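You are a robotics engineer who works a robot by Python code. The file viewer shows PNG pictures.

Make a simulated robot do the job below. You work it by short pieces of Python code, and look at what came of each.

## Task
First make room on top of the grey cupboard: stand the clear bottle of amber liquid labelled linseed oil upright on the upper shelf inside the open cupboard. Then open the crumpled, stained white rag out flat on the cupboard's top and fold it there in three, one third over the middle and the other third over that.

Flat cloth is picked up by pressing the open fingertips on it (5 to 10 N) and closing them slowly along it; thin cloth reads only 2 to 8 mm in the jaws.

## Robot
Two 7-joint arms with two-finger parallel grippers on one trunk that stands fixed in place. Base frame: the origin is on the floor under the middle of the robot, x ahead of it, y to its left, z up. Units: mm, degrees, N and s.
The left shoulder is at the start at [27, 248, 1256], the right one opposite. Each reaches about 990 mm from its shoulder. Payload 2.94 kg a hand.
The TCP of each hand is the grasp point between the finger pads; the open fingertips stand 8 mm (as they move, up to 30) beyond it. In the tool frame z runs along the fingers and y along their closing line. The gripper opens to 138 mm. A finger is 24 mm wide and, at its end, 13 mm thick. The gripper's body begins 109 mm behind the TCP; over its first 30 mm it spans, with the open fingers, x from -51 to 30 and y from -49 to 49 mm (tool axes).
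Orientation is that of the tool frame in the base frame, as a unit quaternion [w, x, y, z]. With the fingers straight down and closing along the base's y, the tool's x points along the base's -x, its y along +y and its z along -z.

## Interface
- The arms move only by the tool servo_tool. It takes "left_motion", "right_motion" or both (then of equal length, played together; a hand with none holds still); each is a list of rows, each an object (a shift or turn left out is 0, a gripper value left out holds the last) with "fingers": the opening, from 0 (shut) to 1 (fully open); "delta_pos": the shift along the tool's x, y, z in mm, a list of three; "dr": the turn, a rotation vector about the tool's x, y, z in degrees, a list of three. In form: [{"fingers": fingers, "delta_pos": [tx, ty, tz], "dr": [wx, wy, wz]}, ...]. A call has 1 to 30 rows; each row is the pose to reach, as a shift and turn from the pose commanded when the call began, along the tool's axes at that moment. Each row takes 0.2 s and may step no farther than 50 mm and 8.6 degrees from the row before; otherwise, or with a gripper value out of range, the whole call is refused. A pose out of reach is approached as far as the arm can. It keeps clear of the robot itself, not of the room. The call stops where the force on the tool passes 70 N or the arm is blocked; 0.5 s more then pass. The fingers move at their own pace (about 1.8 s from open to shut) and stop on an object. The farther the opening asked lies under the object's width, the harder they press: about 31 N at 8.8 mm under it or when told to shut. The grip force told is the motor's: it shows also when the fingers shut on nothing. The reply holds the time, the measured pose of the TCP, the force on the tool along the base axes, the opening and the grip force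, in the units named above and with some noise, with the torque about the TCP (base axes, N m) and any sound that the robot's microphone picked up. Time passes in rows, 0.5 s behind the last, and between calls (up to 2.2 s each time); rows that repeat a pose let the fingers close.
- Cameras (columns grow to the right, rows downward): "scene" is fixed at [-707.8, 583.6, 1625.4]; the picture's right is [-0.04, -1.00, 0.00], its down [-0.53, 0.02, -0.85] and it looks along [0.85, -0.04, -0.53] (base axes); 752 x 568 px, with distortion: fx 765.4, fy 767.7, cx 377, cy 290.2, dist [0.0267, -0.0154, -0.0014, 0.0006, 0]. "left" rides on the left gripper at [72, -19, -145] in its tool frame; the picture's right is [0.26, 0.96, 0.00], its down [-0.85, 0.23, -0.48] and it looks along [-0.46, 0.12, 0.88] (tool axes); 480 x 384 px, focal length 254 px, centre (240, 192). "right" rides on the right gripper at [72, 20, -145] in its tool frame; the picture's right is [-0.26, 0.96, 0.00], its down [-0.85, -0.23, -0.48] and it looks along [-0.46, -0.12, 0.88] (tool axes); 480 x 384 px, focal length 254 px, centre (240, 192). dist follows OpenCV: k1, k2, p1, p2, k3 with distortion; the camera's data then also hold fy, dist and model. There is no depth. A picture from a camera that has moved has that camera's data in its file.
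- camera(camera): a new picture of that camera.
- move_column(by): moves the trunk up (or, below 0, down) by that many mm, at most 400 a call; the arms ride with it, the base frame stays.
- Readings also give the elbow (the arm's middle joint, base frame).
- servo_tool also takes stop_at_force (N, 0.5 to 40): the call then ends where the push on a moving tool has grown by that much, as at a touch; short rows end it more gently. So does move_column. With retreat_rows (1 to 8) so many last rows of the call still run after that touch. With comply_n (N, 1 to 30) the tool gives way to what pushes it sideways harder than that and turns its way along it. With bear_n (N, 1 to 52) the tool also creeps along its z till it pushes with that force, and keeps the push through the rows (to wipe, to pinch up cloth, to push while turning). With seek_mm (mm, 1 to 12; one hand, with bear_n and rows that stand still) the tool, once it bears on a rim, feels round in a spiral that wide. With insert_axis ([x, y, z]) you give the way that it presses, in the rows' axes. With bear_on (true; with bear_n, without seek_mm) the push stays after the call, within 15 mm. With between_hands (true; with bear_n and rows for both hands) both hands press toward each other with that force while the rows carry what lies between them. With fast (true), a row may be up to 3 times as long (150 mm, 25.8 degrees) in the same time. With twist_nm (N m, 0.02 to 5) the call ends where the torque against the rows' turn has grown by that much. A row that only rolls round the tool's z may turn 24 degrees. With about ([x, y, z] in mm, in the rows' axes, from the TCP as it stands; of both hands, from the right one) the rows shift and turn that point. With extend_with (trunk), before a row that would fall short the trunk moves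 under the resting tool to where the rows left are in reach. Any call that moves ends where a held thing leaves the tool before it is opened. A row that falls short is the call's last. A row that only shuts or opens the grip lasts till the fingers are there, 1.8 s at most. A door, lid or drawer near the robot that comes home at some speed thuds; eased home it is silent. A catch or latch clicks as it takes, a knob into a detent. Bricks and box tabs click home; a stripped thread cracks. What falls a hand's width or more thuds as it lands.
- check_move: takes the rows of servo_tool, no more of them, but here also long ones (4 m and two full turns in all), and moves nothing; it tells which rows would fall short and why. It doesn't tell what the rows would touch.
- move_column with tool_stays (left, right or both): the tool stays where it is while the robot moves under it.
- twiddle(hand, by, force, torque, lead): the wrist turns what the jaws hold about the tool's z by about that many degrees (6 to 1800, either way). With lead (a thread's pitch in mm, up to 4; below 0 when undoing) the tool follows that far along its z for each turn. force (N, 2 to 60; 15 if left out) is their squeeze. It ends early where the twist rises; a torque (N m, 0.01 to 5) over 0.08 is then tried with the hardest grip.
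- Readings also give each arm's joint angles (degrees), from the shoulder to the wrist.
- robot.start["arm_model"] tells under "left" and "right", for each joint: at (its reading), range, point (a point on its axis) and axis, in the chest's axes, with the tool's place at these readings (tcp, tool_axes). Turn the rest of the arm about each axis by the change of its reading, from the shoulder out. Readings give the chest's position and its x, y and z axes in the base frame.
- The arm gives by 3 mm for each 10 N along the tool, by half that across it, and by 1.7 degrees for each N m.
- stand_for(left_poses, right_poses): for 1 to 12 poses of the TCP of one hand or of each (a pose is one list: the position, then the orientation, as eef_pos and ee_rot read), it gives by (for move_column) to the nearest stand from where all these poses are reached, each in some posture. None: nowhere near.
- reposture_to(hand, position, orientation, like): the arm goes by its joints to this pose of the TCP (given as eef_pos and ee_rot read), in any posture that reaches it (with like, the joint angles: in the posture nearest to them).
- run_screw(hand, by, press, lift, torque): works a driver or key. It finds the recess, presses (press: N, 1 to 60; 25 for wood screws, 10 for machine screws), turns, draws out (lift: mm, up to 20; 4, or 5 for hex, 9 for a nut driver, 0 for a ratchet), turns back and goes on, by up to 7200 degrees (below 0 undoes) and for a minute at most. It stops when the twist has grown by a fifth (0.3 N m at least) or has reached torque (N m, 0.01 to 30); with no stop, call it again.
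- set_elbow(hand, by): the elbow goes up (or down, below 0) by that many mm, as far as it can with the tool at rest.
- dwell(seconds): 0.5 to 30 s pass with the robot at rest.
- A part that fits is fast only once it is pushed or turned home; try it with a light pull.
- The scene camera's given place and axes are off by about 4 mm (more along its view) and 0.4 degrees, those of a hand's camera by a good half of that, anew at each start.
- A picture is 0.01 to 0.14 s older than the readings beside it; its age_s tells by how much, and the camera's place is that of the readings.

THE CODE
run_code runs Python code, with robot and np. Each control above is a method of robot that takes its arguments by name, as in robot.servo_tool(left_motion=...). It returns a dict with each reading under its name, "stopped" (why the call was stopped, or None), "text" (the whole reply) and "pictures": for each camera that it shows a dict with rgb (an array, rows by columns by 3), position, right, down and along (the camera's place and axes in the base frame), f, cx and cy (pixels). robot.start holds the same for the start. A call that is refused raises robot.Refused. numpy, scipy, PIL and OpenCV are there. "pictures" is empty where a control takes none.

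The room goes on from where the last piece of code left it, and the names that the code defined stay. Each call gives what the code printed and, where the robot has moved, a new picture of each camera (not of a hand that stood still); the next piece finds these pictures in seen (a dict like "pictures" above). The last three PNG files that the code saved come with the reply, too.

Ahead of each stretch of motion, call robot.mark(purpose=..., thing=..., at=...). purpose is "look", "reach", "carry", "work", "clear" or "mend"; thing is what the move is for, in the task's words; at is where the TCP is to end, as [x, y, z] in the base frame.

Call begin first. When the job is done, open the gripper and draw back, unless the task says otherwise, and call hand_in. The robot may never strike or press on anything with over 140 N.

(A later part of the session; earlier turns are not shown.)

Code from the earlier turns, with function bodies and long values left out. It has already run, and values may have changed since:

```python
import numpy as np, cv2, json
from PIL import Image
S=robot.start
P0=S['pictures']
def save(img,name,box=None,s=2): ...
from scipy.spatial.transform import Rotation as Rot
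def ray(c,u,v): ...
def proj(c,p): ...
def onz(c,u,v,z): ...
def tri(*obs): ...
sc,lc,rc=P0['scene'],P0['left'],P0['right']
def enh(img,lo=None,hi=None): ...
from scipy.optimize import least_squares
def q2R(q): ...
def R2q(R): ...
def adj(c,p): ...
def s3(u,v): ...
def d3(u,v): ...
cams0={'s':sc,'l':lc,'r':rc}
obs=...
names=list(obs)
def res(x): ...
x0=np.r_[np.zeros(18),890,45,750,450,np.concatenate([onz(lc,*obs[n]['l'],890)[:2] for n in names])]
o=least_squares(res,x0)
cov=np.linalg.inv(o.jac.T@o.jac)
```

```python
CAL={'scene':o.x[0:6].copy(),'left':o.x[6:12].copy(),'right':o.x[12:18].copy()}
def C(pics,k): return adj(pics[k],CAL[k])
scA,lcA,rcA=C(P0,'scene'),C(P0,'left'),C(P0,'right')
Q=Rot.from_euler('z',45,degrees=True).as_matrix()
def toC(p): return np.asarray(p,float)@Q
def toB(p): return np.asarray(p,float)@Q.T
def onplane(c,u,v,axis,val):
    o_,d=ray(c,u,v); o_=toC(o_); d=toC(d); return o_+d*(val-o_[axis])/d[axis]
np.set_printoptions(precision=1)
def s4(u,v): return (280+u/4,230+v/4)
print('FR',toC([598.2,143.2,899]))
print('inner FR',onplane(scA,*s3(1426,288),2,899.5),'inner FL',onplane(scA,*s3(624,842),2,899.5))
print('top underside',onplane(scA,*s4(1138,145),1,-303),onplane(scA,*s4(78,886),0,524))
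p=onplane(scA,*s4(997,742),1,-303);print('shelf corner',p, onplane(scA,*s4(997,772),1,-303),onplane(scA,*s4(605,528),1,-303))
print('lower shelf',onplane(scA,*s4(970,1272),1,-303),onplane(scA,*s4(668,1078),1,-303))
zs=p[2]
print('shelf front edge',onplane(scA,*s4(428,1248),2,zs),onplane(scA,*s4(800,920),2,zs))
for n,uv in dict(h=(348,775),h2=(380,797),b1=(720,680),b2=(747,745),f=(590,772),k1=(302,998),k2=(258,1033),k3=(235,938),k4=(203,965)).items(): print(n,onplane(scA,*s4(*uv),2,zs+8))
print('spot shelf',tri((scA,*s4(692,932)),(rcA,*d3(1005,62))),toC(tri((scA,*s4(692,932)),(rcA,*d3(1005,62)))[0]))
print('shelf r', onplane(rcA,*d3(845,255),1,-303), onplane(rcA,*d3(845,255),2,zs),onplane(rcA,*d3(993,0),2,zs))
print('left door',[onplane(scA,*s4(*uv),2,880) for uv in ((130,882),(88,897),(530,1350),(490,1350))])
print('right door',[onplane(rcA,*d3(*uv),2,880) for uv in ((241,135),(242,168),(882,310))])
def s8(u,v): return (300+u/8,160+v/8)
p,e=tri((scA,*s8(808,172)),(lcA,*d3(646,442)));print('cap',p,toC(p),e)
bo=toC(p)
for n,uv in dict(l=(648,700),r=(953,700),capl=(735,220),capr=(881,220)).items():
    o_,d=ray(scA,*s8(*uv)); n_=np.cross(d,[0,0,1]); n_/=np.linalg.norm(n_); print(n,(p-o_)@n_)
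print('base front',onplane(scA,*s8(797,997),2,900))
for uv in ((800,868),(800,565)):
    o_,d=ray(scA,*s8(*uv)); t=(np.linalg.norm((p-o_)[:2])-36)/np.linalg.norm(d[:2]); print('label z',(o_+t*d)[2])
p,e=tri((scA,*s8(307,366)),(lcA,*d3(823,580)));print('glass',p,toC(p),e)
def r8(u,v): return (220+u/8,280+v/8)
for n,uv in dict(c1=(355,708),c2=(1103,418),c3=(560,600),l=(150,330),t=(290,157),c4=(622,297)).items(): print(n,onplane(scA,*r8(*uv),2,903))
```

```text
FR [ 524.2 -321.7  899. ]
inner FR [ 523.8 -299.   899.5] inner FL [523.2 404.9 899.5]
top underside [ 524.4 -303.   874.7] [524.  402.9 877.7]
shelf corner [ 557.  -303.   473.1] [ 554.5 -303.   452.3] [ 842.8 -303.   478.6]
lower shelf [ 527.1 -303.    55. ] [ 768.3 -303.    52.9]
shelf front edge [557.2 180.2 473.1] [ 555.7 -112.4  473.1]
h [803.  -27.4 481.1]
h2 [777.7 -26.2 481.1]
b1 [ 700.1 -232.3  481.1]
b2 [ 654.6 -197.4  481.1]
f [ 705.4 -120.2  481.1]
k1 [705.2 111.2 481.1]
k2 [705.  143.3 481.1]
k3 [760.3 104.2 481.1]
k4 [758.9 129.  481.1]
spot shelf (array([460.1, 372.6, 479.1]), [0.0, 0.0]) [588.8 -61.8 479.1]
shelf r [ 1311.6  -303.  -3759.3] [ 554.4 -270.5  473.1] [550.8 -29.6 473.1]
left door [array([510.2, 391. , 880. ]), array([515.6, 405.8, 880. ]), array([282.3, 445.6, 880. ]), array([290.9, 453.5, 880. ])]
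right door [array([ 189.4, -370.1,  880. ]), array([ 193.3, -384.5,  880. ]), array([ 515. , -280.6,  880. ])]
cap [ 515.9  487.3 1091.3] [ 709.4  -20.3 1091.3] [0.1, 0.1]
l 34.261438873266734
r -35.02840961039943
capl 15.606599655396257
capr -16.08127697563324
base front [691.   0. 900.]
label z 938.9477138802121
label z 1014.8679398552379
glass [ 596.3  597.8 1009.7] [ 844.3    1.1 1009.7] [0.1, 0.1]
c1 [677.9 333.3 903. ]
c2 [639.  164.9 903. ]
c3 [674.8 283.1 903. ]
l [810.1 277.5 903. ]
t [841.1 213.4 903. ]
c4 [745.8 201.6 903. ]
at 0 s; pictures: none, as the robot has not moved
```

```python
from scipy.spatial.transform import Slerp
AM=S['arm_model']
def fk(hand,q,st):
    m=AM[hand]; pts=np.array(m['point'],float); ax=np.array(m['axis'],float); tcp=np.array(m['tcp'],float); T=np.array(m['tool_axes'],float).T
    dq=np.radians(np.array(q,float)-np.array(m['at']))
    R=np.eye(3); t=np.zeros(3); P=[];A=[]
    for i in range(7):
        p=R@pts[i]+t; a=R@ax[i]; a/=np.linalg.norm(a); P.append(p);A.append(a)
        Ri=Rot.from_rotvec(a*dq[i]).as_matrix(); R=Ri@R; t=Ri@(t-p)+p
    Cx=np.array(st['chest axes'],float).T; c=np.array(st['chest position'],float)
    return Cx@(R@tcp+t)+c, Cx@R@T, np.array(P)@Cx.T+c, np.array(A)@Cx.T
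for h in ('left','right'):
    p,R,P,A=fk(h,S[h+'_joint angles'],S); print(p,S[h+'_eef_pos']); print(toC(P)); print(np.round(R,2))
def ori(az,pitch,roll=0):
    # az: heading in cupboard frame; pitch: 90 = straight down, 0 = level. roll about the tool z
    R0=np.array([[-1,0,0],[0,1,0],[0,0,-1.]])
    return Q@Rot.from_euler('z',az,degrees=True).as_matrix()@Rot.from_euler('y',-(90-pitch),degrees=True).as_matrix()@R0@Rot.from_euler('z',roll,degrees=True).as_matrix()
print(toC(ori(-20,45)[:,2])*100)
ST=dict(S)
CMD={h:(np.array(S[h+'_eef_pos'],float),q2R(S[h+'_ee_rot'])) for h in ('left','right')}
def mkrows(hand,poses,start=None):
    p0,R0=start or CMD[hand]; rows=[]
    for p,R,f in poses:
        r={'delta_pos':[float(v) for v in R0.T@(np.asarray(p)-p0)],'dr':[float(v) for v in np.degrees(Rot.from_matrix(R0.T@R).as_rotvec())]}
        if f is not None: r['fingers']=float(f)
        rows.append(r)
    return rows
# torso size from the picture
for uv in ((1330,600),(1305,760),(1299,860),(1330,960),(1385,1040)):
    o_,d=ray(scA,uv[0]/2,uv[1]/2); t=-(o_[:2]@d[:2])/(d[:2]@d[:2]); print(o_+t*d)
way=[((629,9,1075),-20,45),((709,-20,990),-20,45),((709,-20,1030),-20,45),((580,-60,1030),-35,45),((450,-120,1030),-55,45),((450,-120,850),-55,45),((450,-100,610),-45,45),((640,-20,610),-30,45),((640,-20,570),-30,45)]
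r=robot.check_move(left_motion=mkrows('left',[(toB(p),ori(a,b),None) for p,a,b in way]))
print(r)
```

```text
[ 484.8  506.3 1234.2] [485.1, 506.9, 1234.3]
[[ 148.4   98.4 1253.1]
 [ 193.5  157.  1255.7]
 [ 271.   203.9 1322. ]
 [ 467.7  286.2 1477.7]
 [ 539.3  197.6 1494.8]
 [ 701.2   15.1 1491.2]
 [ 701.1   15.2 1436.2]]
[[-1. -0. -0.]
 [-0.  1. -0.]
 [ 0. -0. -1.]]
[ 543.1   76.5 1172.8] [544.3, 78.5, 1173.6]
[[ -99.1 -149.  1253.1]
 [-130.  -210.  1281. ]
 [ -63.9 -290.3 1323.6]
 [ 115.5 -459.5 1417.9]
 [ 229.8 -457.2 1430.6]
 [ 438.1 -330.3 1429.9]
 [ 438.2 -330.2 1374.8]]
[[-1.  0. -0.]
 [ 0.  1.  0.]
 [ 0.  0. -1.]]
[ 66.4 -24.2 -70.7]
[  91.6  184.8 1109.1]
[ 89.8 177.4 983.4]
[ 86.9 166.4 897.2]
[ 75.6 131.8 810.8]
[ 55.8  86.2 748.2]
{'stopped': None, 'text': 'left hand would fall short: row 1, 2, 4, 5, 6, 7, 8, 9 (row 1: joint 4 at its end (1 is at the shoulder); short by 44.0 mm and 13.0 degrees; another posture of the arm reaches the last pose; with extend_with the robot looks for a place from which the rows are in reach)', 'left hand would fall short': 'row 1, 2, 4, 5, 6, 7, 8, 9 (row 1: joint 4 at its end (1 is at the shoulder); short by 44.0 mm and 13.0 degrees; another posture of the arm reaches the last pose; with extend_with the robot looks for a place from which the rows are in reach)', 'pictures': {}}
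at 0 s; pictures: scene
```

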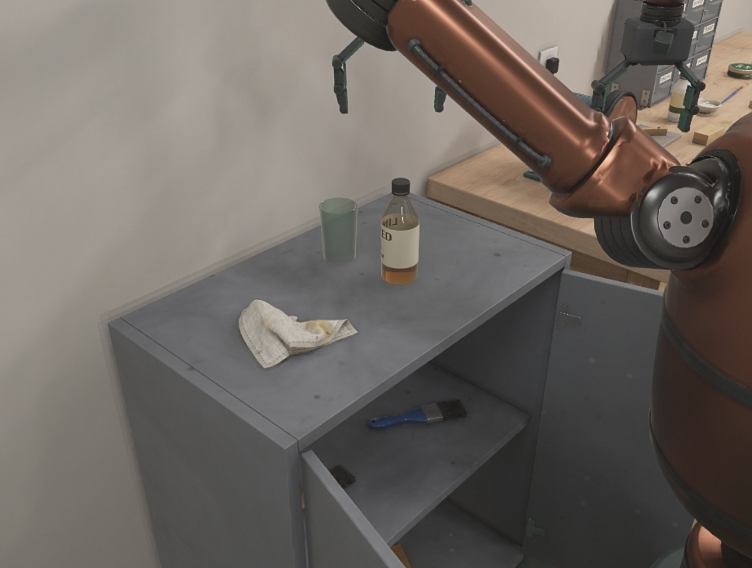

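```python
for h in ('left','right'):
    for q4 in (2,20,40,60,90,120,135,144):
        q=list(S[h+'_joint angles']); q[3]=q4
        p,R,P,A=fk(h,q,S); print(h,q4,round(np.linalg.norm(P[5]-P[1])),end='; ')
    print()
def pose7(p,R): return [float(v) for v in p]+R2q(R)
for nm,h,pp in [('r grasp 25','right',[((709,-20,990),12,25)]),('r grasp 45','right',[((709,-20,990),12,45)]),('r place','right',[((640,-20,570),12,25)]),('r place45','right',[((640,-20,570),12,45)]),('r vertical mid','right',[((700,50,905),0,90)]),('r vertical front','right',[((600,-50,905),0,90)]),('r 45 mid','right',[((700,50,905),15,45)]),('r 60 mid','right',[((700,50,905),15,60)]),('r 45 rag','right',[((640,165,905),20,45)]),('l far','left',[((900,350,905),0,90)]),('l far','left',[((900,0,905),0,90)]),('l near','left',[((580,150,905),0,90)])]:
    r=robot.stand_for(**{h+'_poses':[pose7(toB(p),ori(a,b)) for p,a,b in pp]}); print(nm,r['text'])
```

```text
left 2 725; left 20 733; left 40 720; left 60 685; left 90 595; left 120 465; left 135 388; left 144 338; 
right 2 723; right 20 712; right 40 680; right 60 627; right 90 513; right 120 364; right 135 280; right 144 228; 
r grasp 25 by: -200.0
r grasp 45 by: -200.0
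r place by: -300.0
r place45 by: -400.0
r vertical mid by: None
r vertical front by: None
r 45 mid by: -200.0
r 60 mid by: None
r 45 rag by: -200.0
l far by: None
l far by: -300.0
l near by: 0.0
at 0 s; pictures: scene
```

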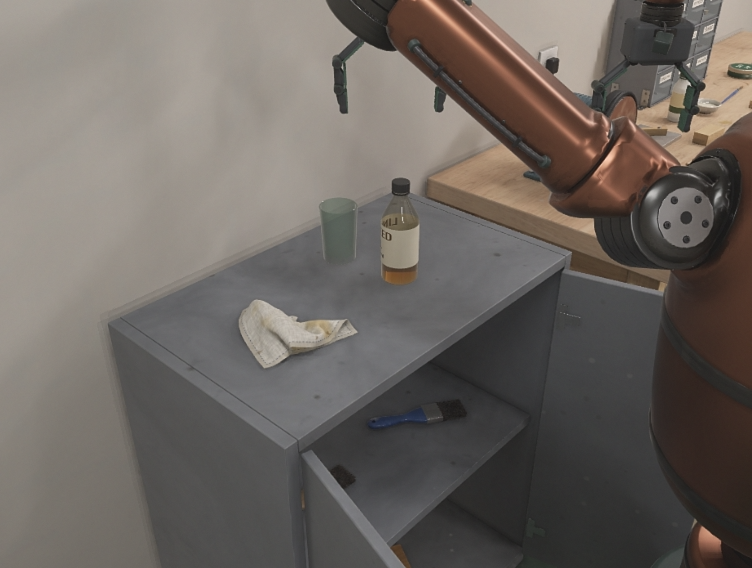

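```python
def chk(hand,way,start=None):
    r=robot.check_move(**{hand+'_motion':mkrows(hand,[(toB(p),ori(*a),None) for p,*a in way],start)})
    return r['text']
for az,pt in ((15,25),(25,30),(25,40),(10,35)):
    zt=toC(ori(az,pt)[:,2]); g=np.array([709,-20,985.])
    way=[(g-130*zt,az,pt),(g,az,pt),(g+[0,0,30],az,pt),((465,-70,1015),az+10,pt),((465,-70,800),az+10,pt),((465,-70,600),az+10,pt),((625,-40,600),az,pt),((625,-40,561),az,pt)]
    print(az,pt,chk('right',way))
    print('   ',robot.stand_for(right_poses=[pose7(toB(p),ori(a,b)) for p,a,b in way])['text'],robot.stand_for(right_poses=[pose7(toB(p),ori(a,b)) for p,a,b in way[:4]])['text'],robot.stand_for(right_poses=[pose7(toB(p),ori(a,b)) for p,a,b in way[4:]])['text'])
for az,pt in ((-30,25),(-45,30),(-30,40),(-60,30)):
    zt=toC(ori(az,pt)[:,2]); g=np.array([709,-20,985.])
    way=[(g-130*zt,az,pt),(g,az,pt),(g+[0,0,30],az,pt),((465,-70,1015),-55,pt),((465,-70,800),-55,pt),((465,-70,600),-45,pt),((625,-40,600),-30,pt),((625,-40,561),-30,pt)]
    print(az,pt,chk('left',way))
    print('   ',robot.stand_for(left_poses=[pose7(toB(p),ori(a,b)) for p,a,b in way])['text'],robot.stand_for(left_poses=[pose7(toB(p),ori(a,b)) for p,a,b in way[:4]])['text'],robot.stand_for(left_poses=[pose7(toB(p),ori(a,b)) for p,a,b in way[4:]])['text'])
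```

```text
15 25 right hand would fall short: row 7, 8 (row 7: the arm would meet the robot's body; short by 99.0 mm and 6.0 degrees; the last pose is in reach with the trunk moved by -200.0 mm; with extend_with the robot looks for a place from which the rows are in reach)
    by: -200.0 by: -200.0 by: -300.0
25 30 right hand would fall short: row 7, 8 (row 7: the arm would meet the robot's body; short by 92.0 mm and 6.0 degrees; the last pose is in reach with the trunk moved by -200.0 mm; with extend_with the robot looks for a place from which the rows are in reach)
    by: -200.0 by: -200.0 by: -300.0
25 40 right hand would fall short: row 2, 3, 7, 8 (row 2: joint 7 at its end (1 is at the shoulder); short by 20.0 mm and 0.0 degrees; the last pose is in reach with the trunk moved by -200.0 mm; with extend_with the robot looks for a place from which the rows are in reach)
    by: -200.0 by: -200.0 by: -300.0
10 35 right hand would fall short: row 7, 8 (row 7: the arm would meet the robot's body; short by 94.0 mm and 6.0 degrees; the last pose is in reach with the trunk moved by -150.0 mm; with extend_with the robot looks for a place from which the rows are in reach)
    by: -200.0 by: -200.0 by: -300.0
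-30 25 left hand would fall short: row 1, 2, 4, 5, 6, 7, 8 (row 1: joint 4 at its end (1 is at the shoulder); short by 98.0 mm and 30.0 degrees; another posture of the arm reaches the last pose; with extend_with the robot looks for a place from which the rows are in reach)
    by: None by: 100.0 by: -100.0
-45 30 left hand would fall short: row 4, 5 (row 4: joint 3, 4 at its end (1 is at the shoulder); short by 96.0 mm and 4.0 degrees; another posture of the arm reaches the last pose; with extend_with the robot looks for a place from which the rows are in reach)
    by: None by: 100.0 by: -100.0
-30 40 left hand would fall short: row 1, 2, 4, 5, 6, 7, 8 (row 1: joint 4 at its end (1 is at the shoulder); short by 58.0 mm and 17.0 degrees; another posture of the arm reaches the last pose; with extend_with the robot looks for a place from which the rows are in reach)
    by: None by: 200.0 by: 0.0
-60 30 left hand would fall short: row 4, 5, 6, 7, 8 (row 4: joint 1, 4 at its end (1 is at the shoulder); short by 57.0 mm and 1.0 degrees; another posture of the arm reaches the last pose; with extend_with the robot looks for a place from which the rows are in reach)
    by: None by: 100.0 by: -100.0
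at 0 s; pictures: scene
```

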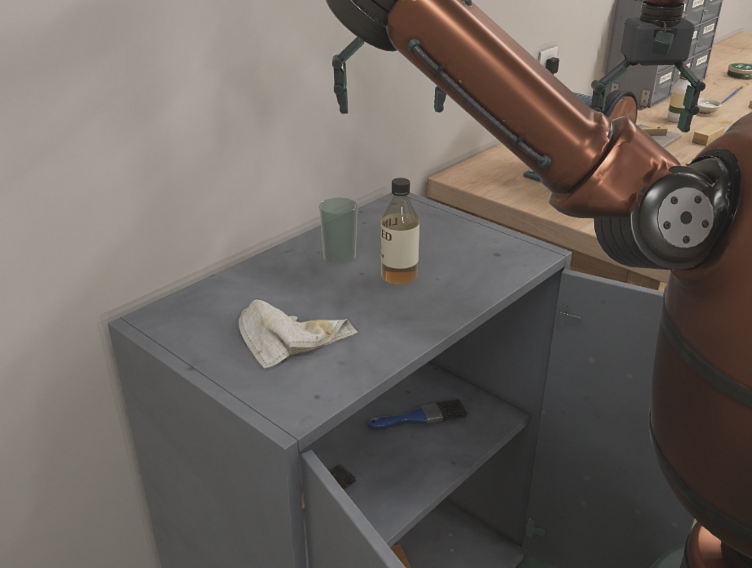

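```python
from scipy.interpolate import CubicSpline, PchipInterpolator
def dense(start,way,blend=40):
    # polyline through way (base positions, R), corners rounded; returns dense samples with a cost coordinate
    pts=[start]+[(np.asarray(p,float),R) for p,R in way]
    Pn=[];Rn=[];idx=[]
    for i in range(len(pts)-1):
        (p0,R0),(p1,R1)=pts[i],pts[i+1]
        ang=np.degrees(Rot.from_matrix(R0.T@R1).magnitude())
        n=max(1,int(np.ceil(max(np.linalg.norm(p1-p0),ang*5.8))))
        sl=Slerp([0,1],Rot.from_matrix([R0,R1])); t=np.arange(n)/n
        Pn+=list(p0+np.outer(t,p1-p0)); Rn+=list(sl(t).as_matrix()); idx+=list(i+t)
    Pn.append(pts[-1][0]);Rn.append(pts[-1][1]);idx.append(len(pts)-1)
    Pn=np.array(Pn);Rn=np.array(Rn);N=len(Pn)
    if blend>0 and len(way)>1:
        P2=Pn.copy();R2=Rn.copy()
        for i in range(N):
            w=int(min(blend,i,N-1-i))
            if w>0:
                P2[i]=Pn[i-w:i+w+1].mean(0); U,_,Vt=np.linalg.svd(Rn[i-w:i+w+1].mean(0)); R2[i]=U@Vt
        Pn,Rn=P2,R2
    return Pn,Rn,np.array(idx)
def prof(n,ramp=2):
    w=np.array([min(1,(i+1)/(ramp+1),(n-i)/(ramp+1)) for i in range(n)]); return np.cumsum(w)/w.sum(), w.sum()
def nrows(N,v,ramp=2):
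    n=1
    while (N-1)/prof(n,ramp)[1]>v: n+=1
    return n
def plan(left=None,right=None,v=44,blend=40,fl=None,fr=None,n=None,ramp=2,hold=0):
    D={}
    for h,w in (('left',left),('right',right)):
        if w is not None: D[h]=dense(CMD[h],[(toB(p),(a[0] if len(a)==1 else ori(*a))) for p,*a in w],blend)
    n=max([nrows(len(d[0]),v,ramp) for d in D.values()]+[n or 1])
    s,_=prof(n,ramp); out={}
    for h,(Pn,Rn,idx) in D.items():
        f=fl if h=='left' else fr; L=[]
        for k,si in enumerate(s):
            x=si*(len(Pn)-1); i=min(int(x),len(Pn)-2); t=x-i
            p=Pn[i]*(1-t)+Pn[i+1]*t; U,_,Vt=np.linalg.svd(Rn[i]*(1-t)+Rn[i+1]*t)
            L.append((p,U@Vt,(f(k,n,idx[i]+t*(idx[i+1]-idx[i])) if callable(f) else f)))
        out[h]=L+[L[-1]]*hold
    return out
def check(pl):
    n=len(next(iter(pl.values())))
    return n,robot.check_move(**{h+'_motion':mkrows(h,L) for h,L in pl.items()})['text']
def upd(r,sync=()):
    global ST
    ST={**ST,**{k:v for k,v in r.items() if k!='pictures'}}
    for h in sync:
        CMD[h]=(np.array(ST[h+'_eef_pos'],float),q2R(ST[h+'_ee_rot']))
def azp(R):
    z=toC(R[:,2]); x=toC(R[:,0]); y=toC(R[:,1])
    return round(np.degrees(np.arctan2(-y[0],y[1])),1), round(np.degrees(np.arctan2(-z[2],-x[2])),1), round(np.degrees(np.arcsin(y[2])),1)
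def show(hs=('left','right')):
    print('t',ST['t'],'stopped',ST.get('stopped'),'chest',toC(ST['chest position']),ST['trunk travel left (down, up)'])
    for h in hs:
        print(h,'C',toC(ST[h+'_eef_pos']),'cmd',toC(CMD[h][0]),azp(q2R(ST[h+'_ee_rot'])),'F',toC(ST[h+'_ft_force']),'w',ST[h+'_width'],'grip',ST[h+'_finger_force'],'elbow',toC(ST[h+'_elbow']),'q',ST[h+'_joint angles'])
LAST={}
def run(pl,**kw):
    r=robot.servo_tool(**{h+'_motion':mkrows(h,L) for h,L in pl.items()},**kw)
    for h,L in pl.items(): CMD[h]=(np.array(L[-1][0]),L[-1][1])
    upd(r); LAST['r']=r
    sync=[h for h in pl if r['stopped'] or 'bear_n' in kw or np.linalg.norm(np.array(r[h+'_eef_pos'])-CMD[h][0])>6]
    upd(r,sync)
    extra=[l for l in r['text'].split('\n') if not any(l.startswith(k) for k in ('t:','left_','right_','trunk travel','chest '))]
    if extra: print('EXTRA',extra)
    show(pl.keys()); return r
AZ,PT=12,30
zt=toC(ori(AZ,PT)[:,2]); g=np.array([709.5,-21,988.])-4*zt
pl=plan(right=[(g-125*zt,AZ,PT),(g,AZ,PT)],fr=0.85,blend=50)
print(check(pl))
for p,R,f in pl['right']: print(toC(p),azp(R),toC(p-257*R[:,2]))
```

```text
(16, 'every row is in reach')
[ 445.2 -320.8 1169.9] (np.float64(-43.4), np.float64(88.3), np.float64(0.9)) [ 437.1 -318.5 1426.8]
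[ 454.8 -303.6 1162.6] (np.float64(-40.2), np.float64(84.9), np.float64(2.5)) [ 430.4 -297.4 1418.4]
[ 469.3 -277.8 1151.7] (np.float64(-35.2), np.float64(79.7), np.float64(4.5)) [ 420.2 -267.5 1403.7]
[ 483.7 -252.  1140.7] (np.float64(-30.1), np.float64(74.2), np.float64(6.1)) [ 410.2 -239.8 1386.7]
[ 498.2 -226.2 1129.8] (np.float64(-24.8), np.float64(68.7), np.float64(7.2)) [ 400.8 -214.2 1367.3]
[ 512.7 -200.4 1118.8] (np.float64(-19.4), np.float64(63.0), np.float64(7.7)) [ 392.4 -190.7 1345.8]
[ 527.1 -174.7 1107.9] (np.float64(-13.9), np.float64(57.3), np.float64(7.7)) [ 385.4 -169.5 1322.3]
[ 541.6 -148.9 1096.9] (np.float64(-8.5), np.float64(51.7), np.float64(7.2)) [ 380.2 -150.2 1296.9]
[ 556.  -123.1 1086. ] (np.float64(-3.2), np.float64(46.1), np.float64(6.2)) [ 376.9 -132.9 1270.1]
[ 570.5  -97.3 1075. ] (np.float64(1.9), np.float64(40.6), np.float64(4.6)) [ 376.  -117.4 1241.9]
[ 585.   -71.6 1064.1] (np.float64(6.9), np.float64(35.4), np.float64(2.6)) [ 377.8 -103.6 1212.7]
[ 605.2  -50.6 1050.4] (np.float64(10.5), np.float64(31.6), np.float64(0.9)) [ 390.3  -92.3 1185.2]
[ 634.4  -37.3 1032.4] (np.float64(11.9), np.float64(30.1), np.float64(0.0)) [ 416.8  -83.4 1161.1]
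[ 670.1  -29.4 1011.2] (np.float64(12.0), np.float64(30.0), np.float64(-0.0)) [ 452.4  -75.6 1139.8]
[694.1 -24.3 997.1] (np.float64(12.0), np.float64(30.0), np.float64(0.0)) [ 476.4  -70.5 1125.6]
[706.1 -21.7 990. ] (np.float64(12.0), np.float64(30.0), np.float64(0.0)) [ 488.4  -68.  1118.5]
at 0 s; pictures: scene
```

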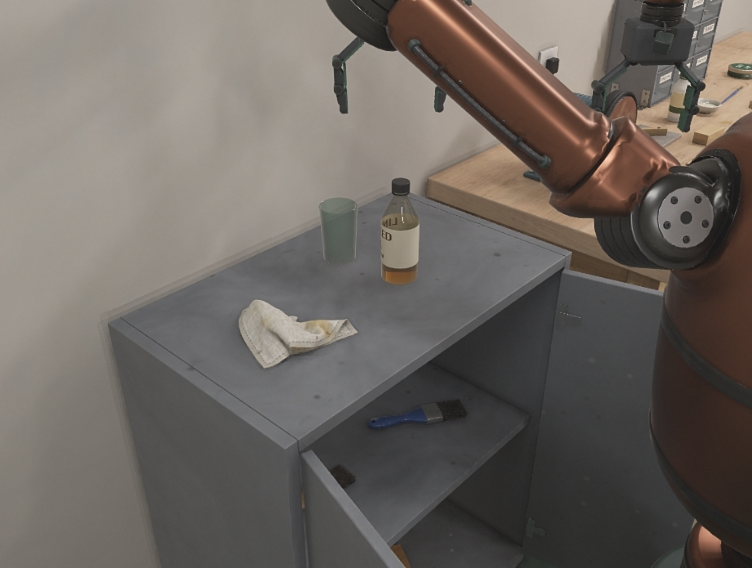

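```python
def azp(R):
    z=toC(R[:,2]); x=toC(R[:,0]); y=toC(R[:,1])
    return tuple(round(float(v),1) for v in (np.degrees(np.arctan2(-y[0],y[1])), np.degrees(np.arctan2(-z[2],-x[2])), np.degrees(np.arcsin(y[2]))))
def mark(purpose,thing,atC): robot.mark(purpose=purpose,thing=thing,at=[float(v) for v in toB(atC)])
mark('reach','bottle of linseed oil',g)
pl=plan(right=[(g-130*zt,AZ,PT),(g-65*zt,AZ,PT)],fr=0.88,blend=40)
r=run(pl)
print(r['pictures'].keys())
```

```text
EXTRA ["right joints allow a turn about the tool's z of: [340.0, -160.0]"]
t 4.0 stopped None chest [  11.6  -11.9 1253.2] [-425.0, 309.0]
right C [ 650.9  -33.9 1020.8] cmd [ 651.1  -33.4 1022.5] (12.0, 30.1, 0.1) F [ 0.4  0.1 -0.5] w 120.7 grip 0.0 elbow [ 233.6 -314.5 1315.8] q [107.5, -2.9, -91.4, 74.3, -141.4, 35.8, -98.0]
dict_keys([])
at 4 s; pictures: scene, right
```

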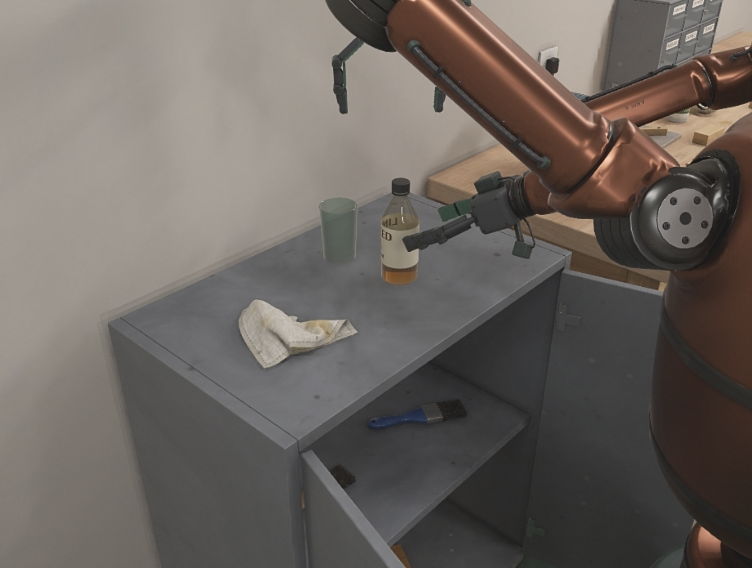

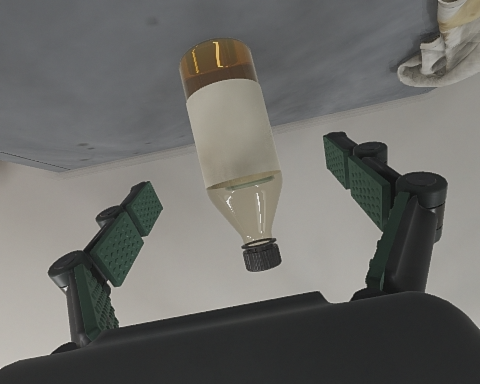

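```python
rc1=C(seen,'right'); sc1=C(seen,'scene')
def overlay(c,curves,name,s=3,box=None,img=None):
    im=cv2.resize(np.asarray(c['rgb'] if img is None else img),None,fx=s,fy=s,interpolation=cv2.INTER_CUBIC).copy()
    for cur in curves:
        uv=proj(c,toB(np.atleast_2d(cur)))*s
        if len(uv)==1: cv2.circle(im,tuple(int(v) for v in uv[0]),4,(255,0,0),1)
        else: cv2.polylines(im,[np.round(uv).astype(np.int32)],False,(255,0,0),1)
    if box: im=im[int(box[1]*s):int(box[3]*s),int(box[0]*s):int(box[2]*s)]
    Image.fromarray(im).save(name)
def circ(a,b,z,r): t=np.linspace(0,2*np.pi,60); return np.stack([a+r*np.cos(t),b+r*np.sin(t),z+0*t],1)
bc=[circ(709.5,-21,z,r) for z,r in ((900,33),(939,34.7),(1015,34.7),(1091,16))]
overlay(rc1,bc,'r.png')
```

```text
at 4 s; pictures: r.png
```

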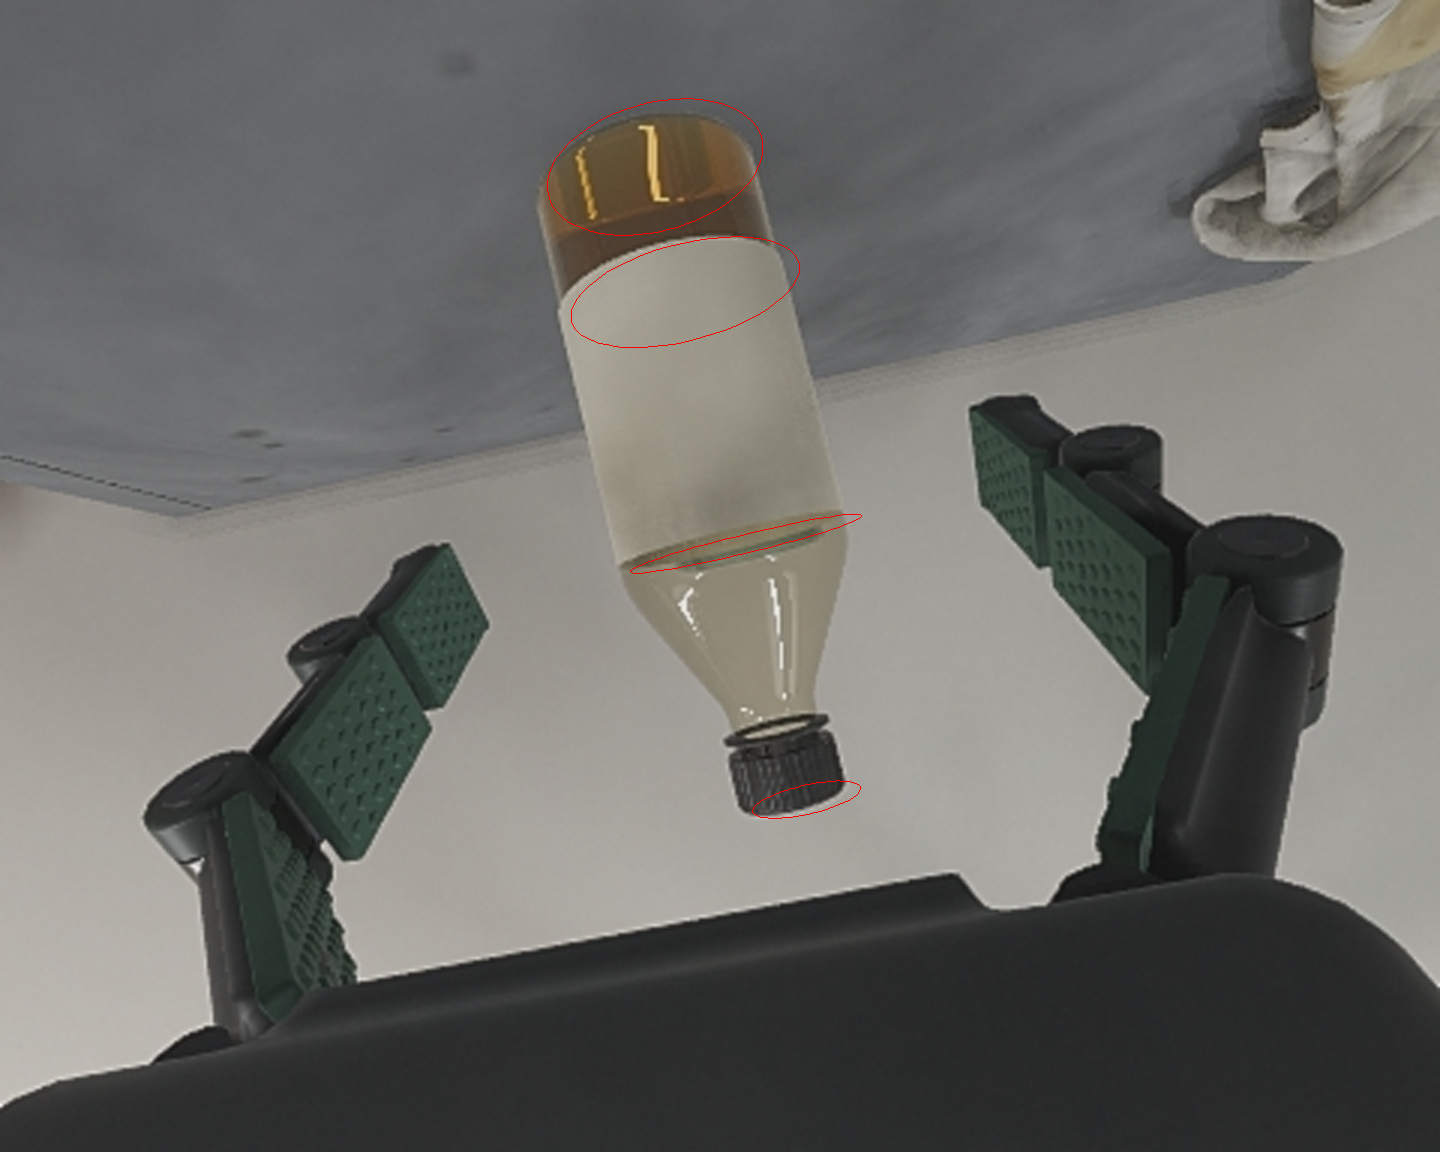

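```python
g=np.array([711,-24.5,987.])-4*zt
mark('reach','bottle of linseed oil',g)
pl=plan(right=[(g,AZ,PT)],v=25,fr=0.8)
L=pl['right']; L+= [(L[-1][0],L[-1][1],0.43)]*4
r=run(pl)
```

```text
EXTRA ["right joints allow a turn about the tool's z of: [170.0, -110.0]"]
t 7.1 stopped None chest [  11.7  -11.8 1253.2] [-425.0, 309.0]
right C [706.  -25.5 988.9] cmd [707.6 -25.2 989. ] (11.9, 30.3, 0.1) F [0.7 1.8 0.8] w 65.7 grip 19.8 elbow [ 241.5 -263.5 1278.8] q [106.2, -12.6, -96.0, 53.2, -131.3, 24.9, -108.2]
at 7 s; pictures: scene, right
```

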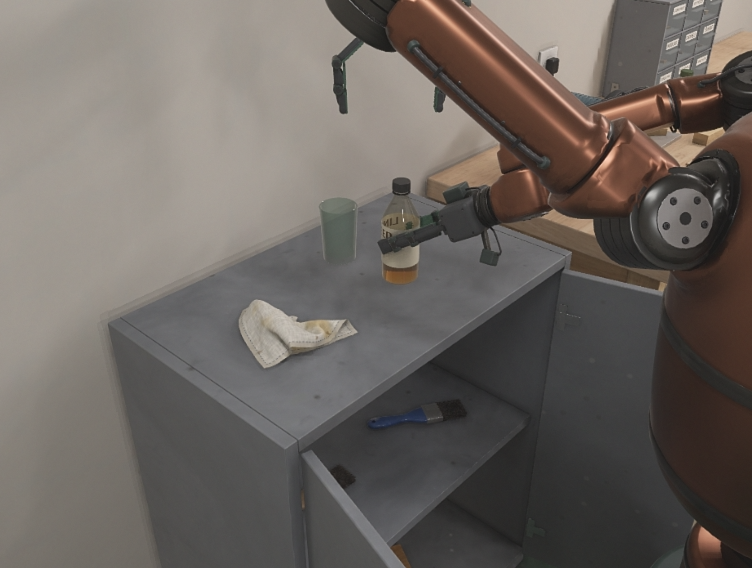

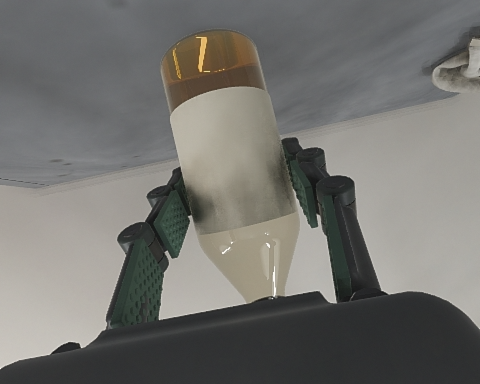

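```python
GZ=989-900  # TCP height over the bottle's base
way=[((700,-26,1026),AZ,PT),((450,-75,1026),20,PT),((450,-75,800),20,PT)]
pl=plan(right=way,v=34,blend=32,fr=0.38,ramp=3)
print(check(pl))
for p,R,f in pl['right']: print(toC(p),end=' ')
```

```text
(19, 'every row is in reach')
[706.  -25.4 996.9] [ 701.8  -25.9 1011.5] [ 686.7  -28.7 1022.4] [ 657.8  -34.3 1026. ] [ 625.9  -40.5 1026. ] [ 594.1  -46.7 1026. ] [ 562.3  -53.  1026. ] [ 530.5  -59.2 1026. ] [ 498.7  -65.4 1026. ] [ 468.7  -71.3 1024.2] [ 452.3  -74.6 1008.5] [450.  -75.  978.4] [450. -75. 946.] [450.  -75.  913.5] [450.  -75.  881.1] [450.  -75.  848.7] [450.  -75.  824.3] [450.  -75.  808.1] [450. -75. 800.]
at 7 s; pictures: scene
```

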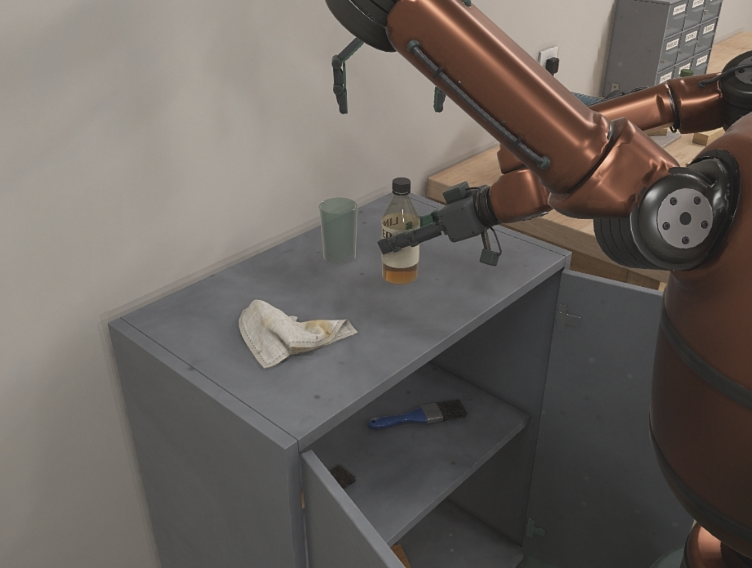

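```python
mark('carry','bottle of linseed oil',(630,-30,565))
r=run(pl)
p,R,P,A=fk('right',ST['right_joint angles'],ST); print(toC(P))
```

```text
EXTRA ["right joints allow a turn about the tool's z of: [200.0, -120.0]", 'stopped in row 11 (right hand): the held thing left the tool; the commanded pose is now the measured one']
t 9.6 stopped stopped in row 11 (right hand): the held thing left the tool; the commanded pose is now the measured one chest [  13.4  -11.  1253.6] [-424.0, 310.0]
right C [ 509.5  -61.9 1024.8] cmd [ 509.5  -61.9 1024.8] (18.4, 29.9, 0.2) F [ 0.5  0.9 -0.8] w 52.8 grip 0.0 elbow [ 181.2 -421.9 1326.7] q [102.6, 14.4, -89.6, 109.4, -154.3, 46.9, -90.7]
[[ -96.8 -149.  1253.1]
 [-127.7 -211.5 1277.6]
 [ -40.8 -280.7 1294.4]
 [ 181.9 -419.5 1324. ]
 [ 248.8 -332.9 1288.9]
 [ 296.8 -135.1 1154.4]
 [ 342.1 -119.9 1127.1]]
at 10 s; pictures: scene, right
```

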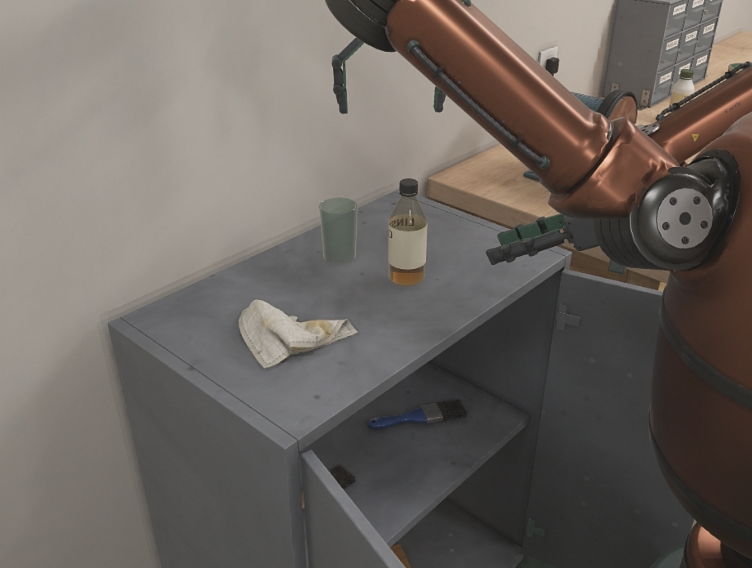

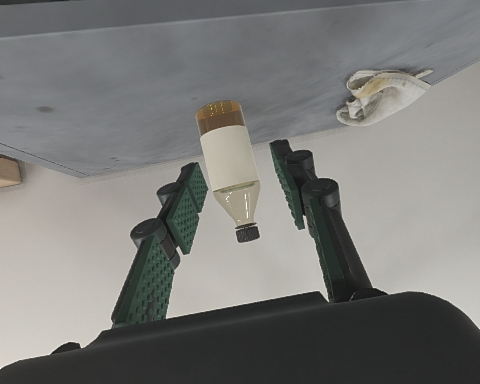

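```python
rc2=C(seen,'right'); sc2=C(seen,'scene'); ST2=dict(ST)
def toolcam(c,st,h):
    p=np.array(st[h+'_eef_pos']);R=q2R(st[h+'_ee_rot']); c2=dict(c)
    c2['position']=R.T@(c['position']-p)
    for k in ('right','down','along'): c2[k]=R.T@c[k]
    return c2
tcR=toolcam(rcA,S,'right'); tcL=toolcam(lcA,S,'left')
def ony(c,u,v,y):
    o_,d=ray(c,u,v); return o_+d*(y-o_[1])/d[1]
print('open 138'); 
for uv in ((1022,407),(1029,508),(1100,462),(1103,577),(1120,480),(1120,598),(1256,572),(1222,695)): print(ony(tcR,*d3(*uv),69))
for uv in ((402,570),(446,650),(323,652),(387,740)): print(ony(tcR,*d3(*uv),-69))
print('open 120.7')
for uv in ((970,407),(979,508),(1033,466),(1038,567),(1050,475),(1053,590),(1148,548),(1148,690)): print(ony(tcR,*d3(*uv),60.3))
for uv in ((447,545),(489,625),(385,627),(441,706)): print(ony(tcR,*d3(*uv),-60.3))
save(rc2['rgb'],'r.png',(90,60,390,340),5)
save(sc2['rgb'],'s.png',(360,160,600,310),6)
```

```text
open 138
[13.  69.  12.3]
[-11.3  69.   13.7]
[ 14.4  69.  -24.9]
[ -8.4  69.  -24.2]
[ 13.9  69.  -32.1]
[ -9.   69.  -30.8]
[ 15.9  69.  -66.4]
[ -6.8  69.  -61. ]
[ 15.1 -69.    4.9]
[ -7.3 -69.    5.5]
[ 17.4 -69.  -30.8]
[ -5.5 -69.  -28.6]
open 120.7
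[13.3 60.3 19.6]
[-12.9  60.3  22.6]
[ 13.6  60.3 -18.6]
[ -8.   60.3 -16.6]
[ 15.1  60.3 -26.6]
[ -9.   60.3 -23.8]
[ 17.8  60.3 -59.3]
[ -5.2  60.3 -58.8]
[ 15.5 -60.3  11.9]
[ -7.5 -60.3  13.1]
[ 16.1 -60.3 -24.1]
[ -5.6 -60.3 -20.8]
at 10 s; pictures: r.png, s.png
```

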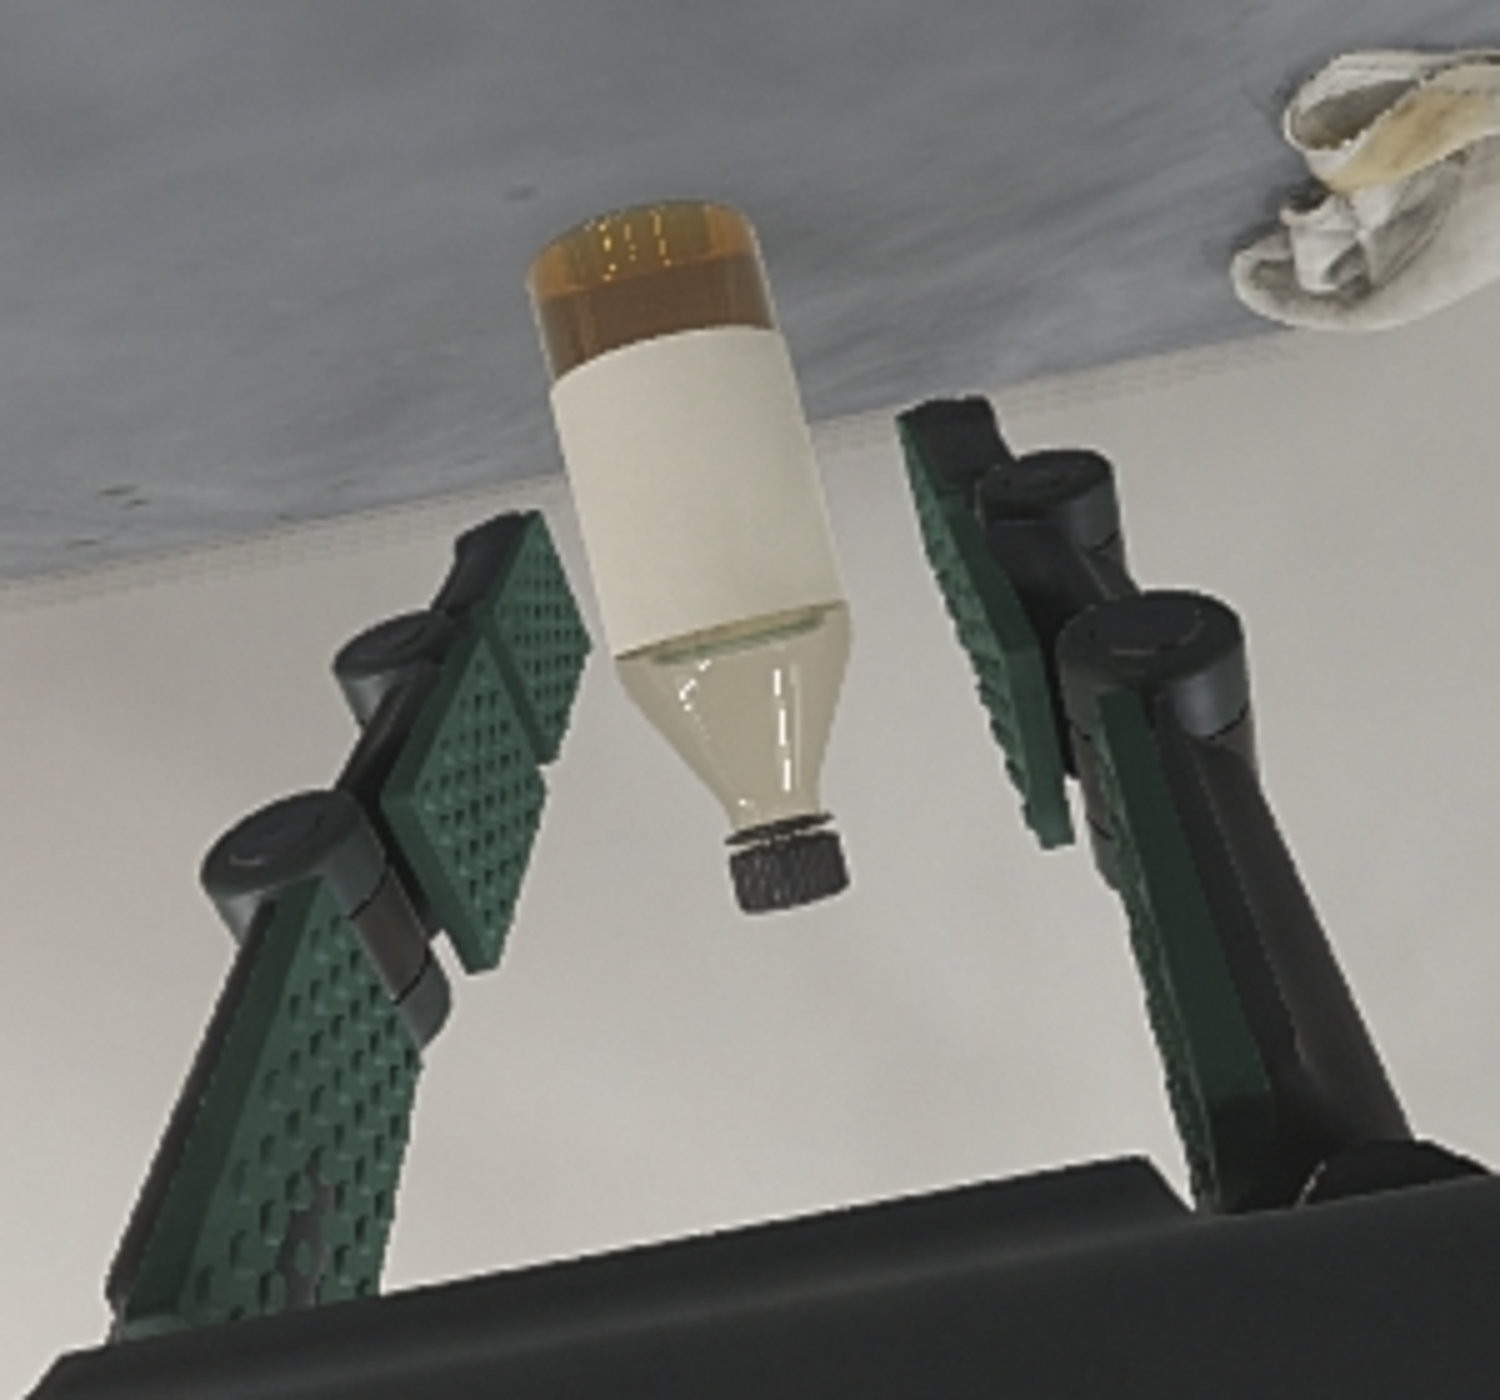

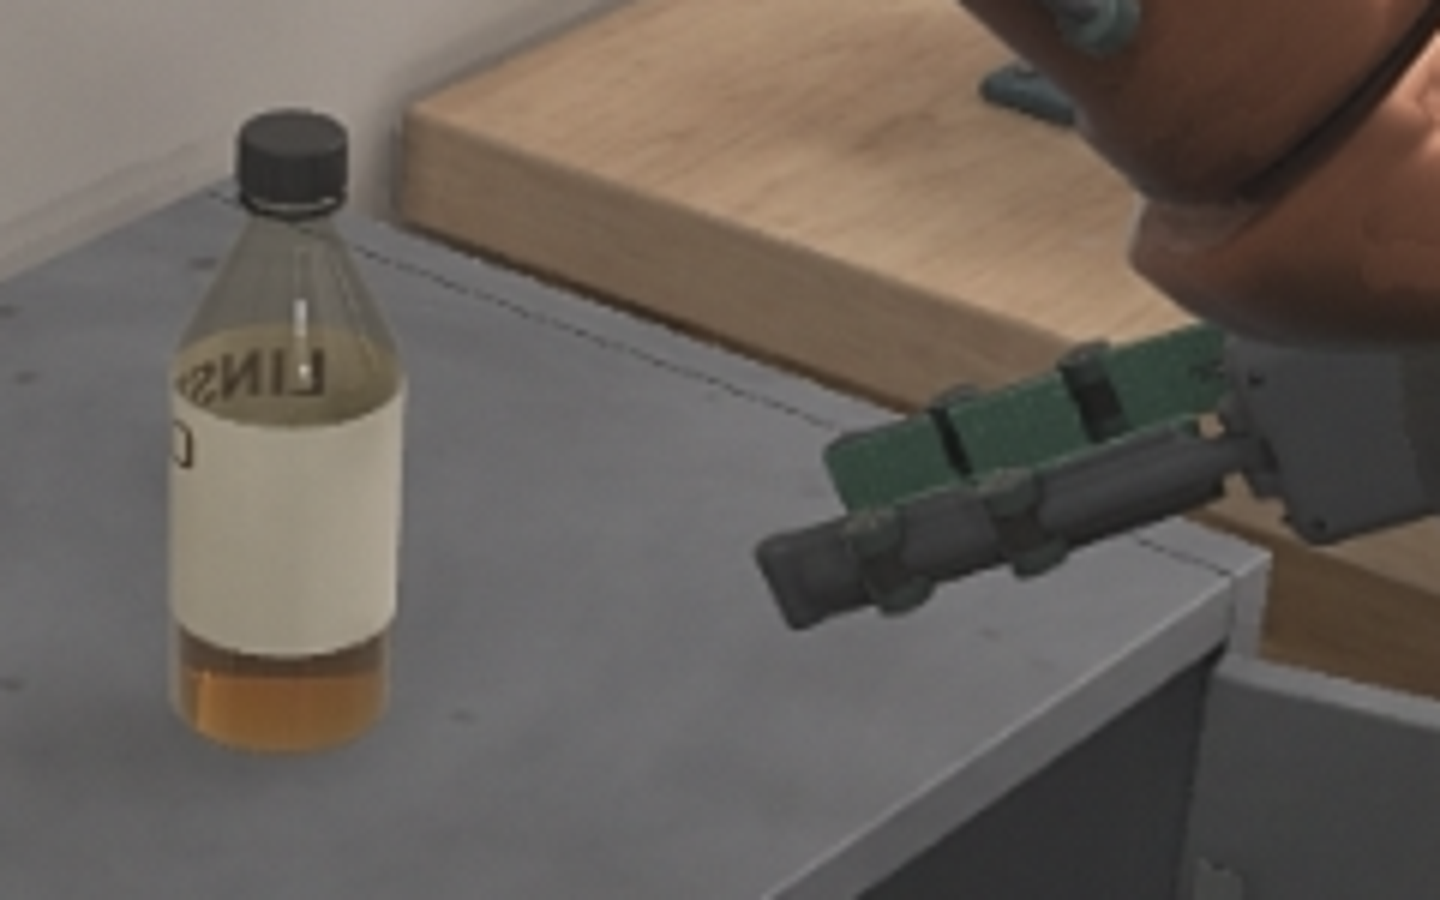

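```python
def axis_from(obs):
    A=[];b=[]
    for c,(u1,v1),(u2,v2) in obs:
        o_,d1=ray(c,u1,v1); _,d2=ray(c,u2,v2)
        d1=toC(d1)[:2];d2=toC(d2)[:2]; d=d1/np.linalg.norm(d1)+d2/np.linalg.norm(d2); d/=np.linalg.norm(d)
        n=np.array([-d[1],d[0]]); A.append(n); b.append(n@toC(o_)[:2])
        half=np.arccos(d1@d2/np.linalg.norm(d1)/np.linalg.norm(d2))/2
        print('half angle',np.degrees(half),'range for r 34.6',34.6/np.sin(half), toC(o_)[:2]+d*34.6/np.sin(half))
    return np.linalg.lstsq(np.array(A),np.array(b),rcond=None)[0]
f5=lambda u,v:(90+u/5,60+v/5); f6=lambda u,v:(360+u/6,160+v/6)
print(axis_from([(rc2,f5(580,510),f5(815,470)),(sc2,f6(168,530),f6(401,530))]))
print(axis_from([(rc1,d3(590,440),d3(815,390)),(scA,s8(648,700),s8(953,700))]))
```

```text
half angle 5.375359468423868 range for r 34.6 369.34183189414534 [712.  -25.7]
half angle 1.6466562531942952 range for r 34.6 1204.0806309645036 [683.7 -11.1]
[698.2 -28.4]
half angle 8.666173907544039 range for r 34.6 229.62994841618647 [714.4 -23.9]
half angle 1.6171023947223249 range for r 34.6 1226.0801770229732 [708.1 -19.3]
[712.2 -24.1]
at 10 s; pictures: none, as the robot has not moved
```

```python
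AZ,PT=14,26
zt=toC(ori(AZ,PT)[:,2]); g=np.array([698.2,-28.2,974.])+4*zt
mark('mend','bottle of linseed oil',g)
pl=plan(right=[(g-110*zt,AZ,PT),(g,AZ,PT)],v=26,fr=0.8,blend=30)
L=pl['right']; L+= [(L[-1][0],L[-1][1],0.8)]+[(L[-1][0],L[-1][1],0.0)]*5
print(check(pl))
for p,R,f in pl['right']: print(toC(p),end=' ')
r=run(pl)
```

```text
(16, 'every row is in reach')
[ 518.   -60.9 1024.4] [ 535.2  -59.  1023.6] [ 560.8  -56.2 1022.5] [ 586.4  -53.3 1020.9] [ 610.9  -49.3 1015.8] [ 634.   -44.2 1006.3] [656.6 -38.6 994.9] [679.1 -33.  983.6] [694.2 -29.2 976. ] [701.7 -27.3 972.2] [701.7 -27.3 972.2] [701.7 -27.3 972.2] [701.7 -27.3 972.2] [701.7 -27.3 972.2] [701.7 -27.3 972.2] [701.7 -27.3 972.2] EXTRA ["right joints allow a turn about the tool's z of: [140.0, -130.0]"]
t 14.0 stopped None chest [  12.5  -11.1 1253.8] [-424.0, 310.0]
right C [700.3 -31.3 975.1] cmd [701.7 -27.3 972.2] (13.7, 25.7, -0.1) F [-0.3  1.   0.2] w 65.3 grip 30.4 elbow [ 241.5 -283.7 1255.5] q [100.7, -10.7, -93.6, 58.8, -150.5, 26.4, -97.4]
at 14 s; pictures: scene, right
```

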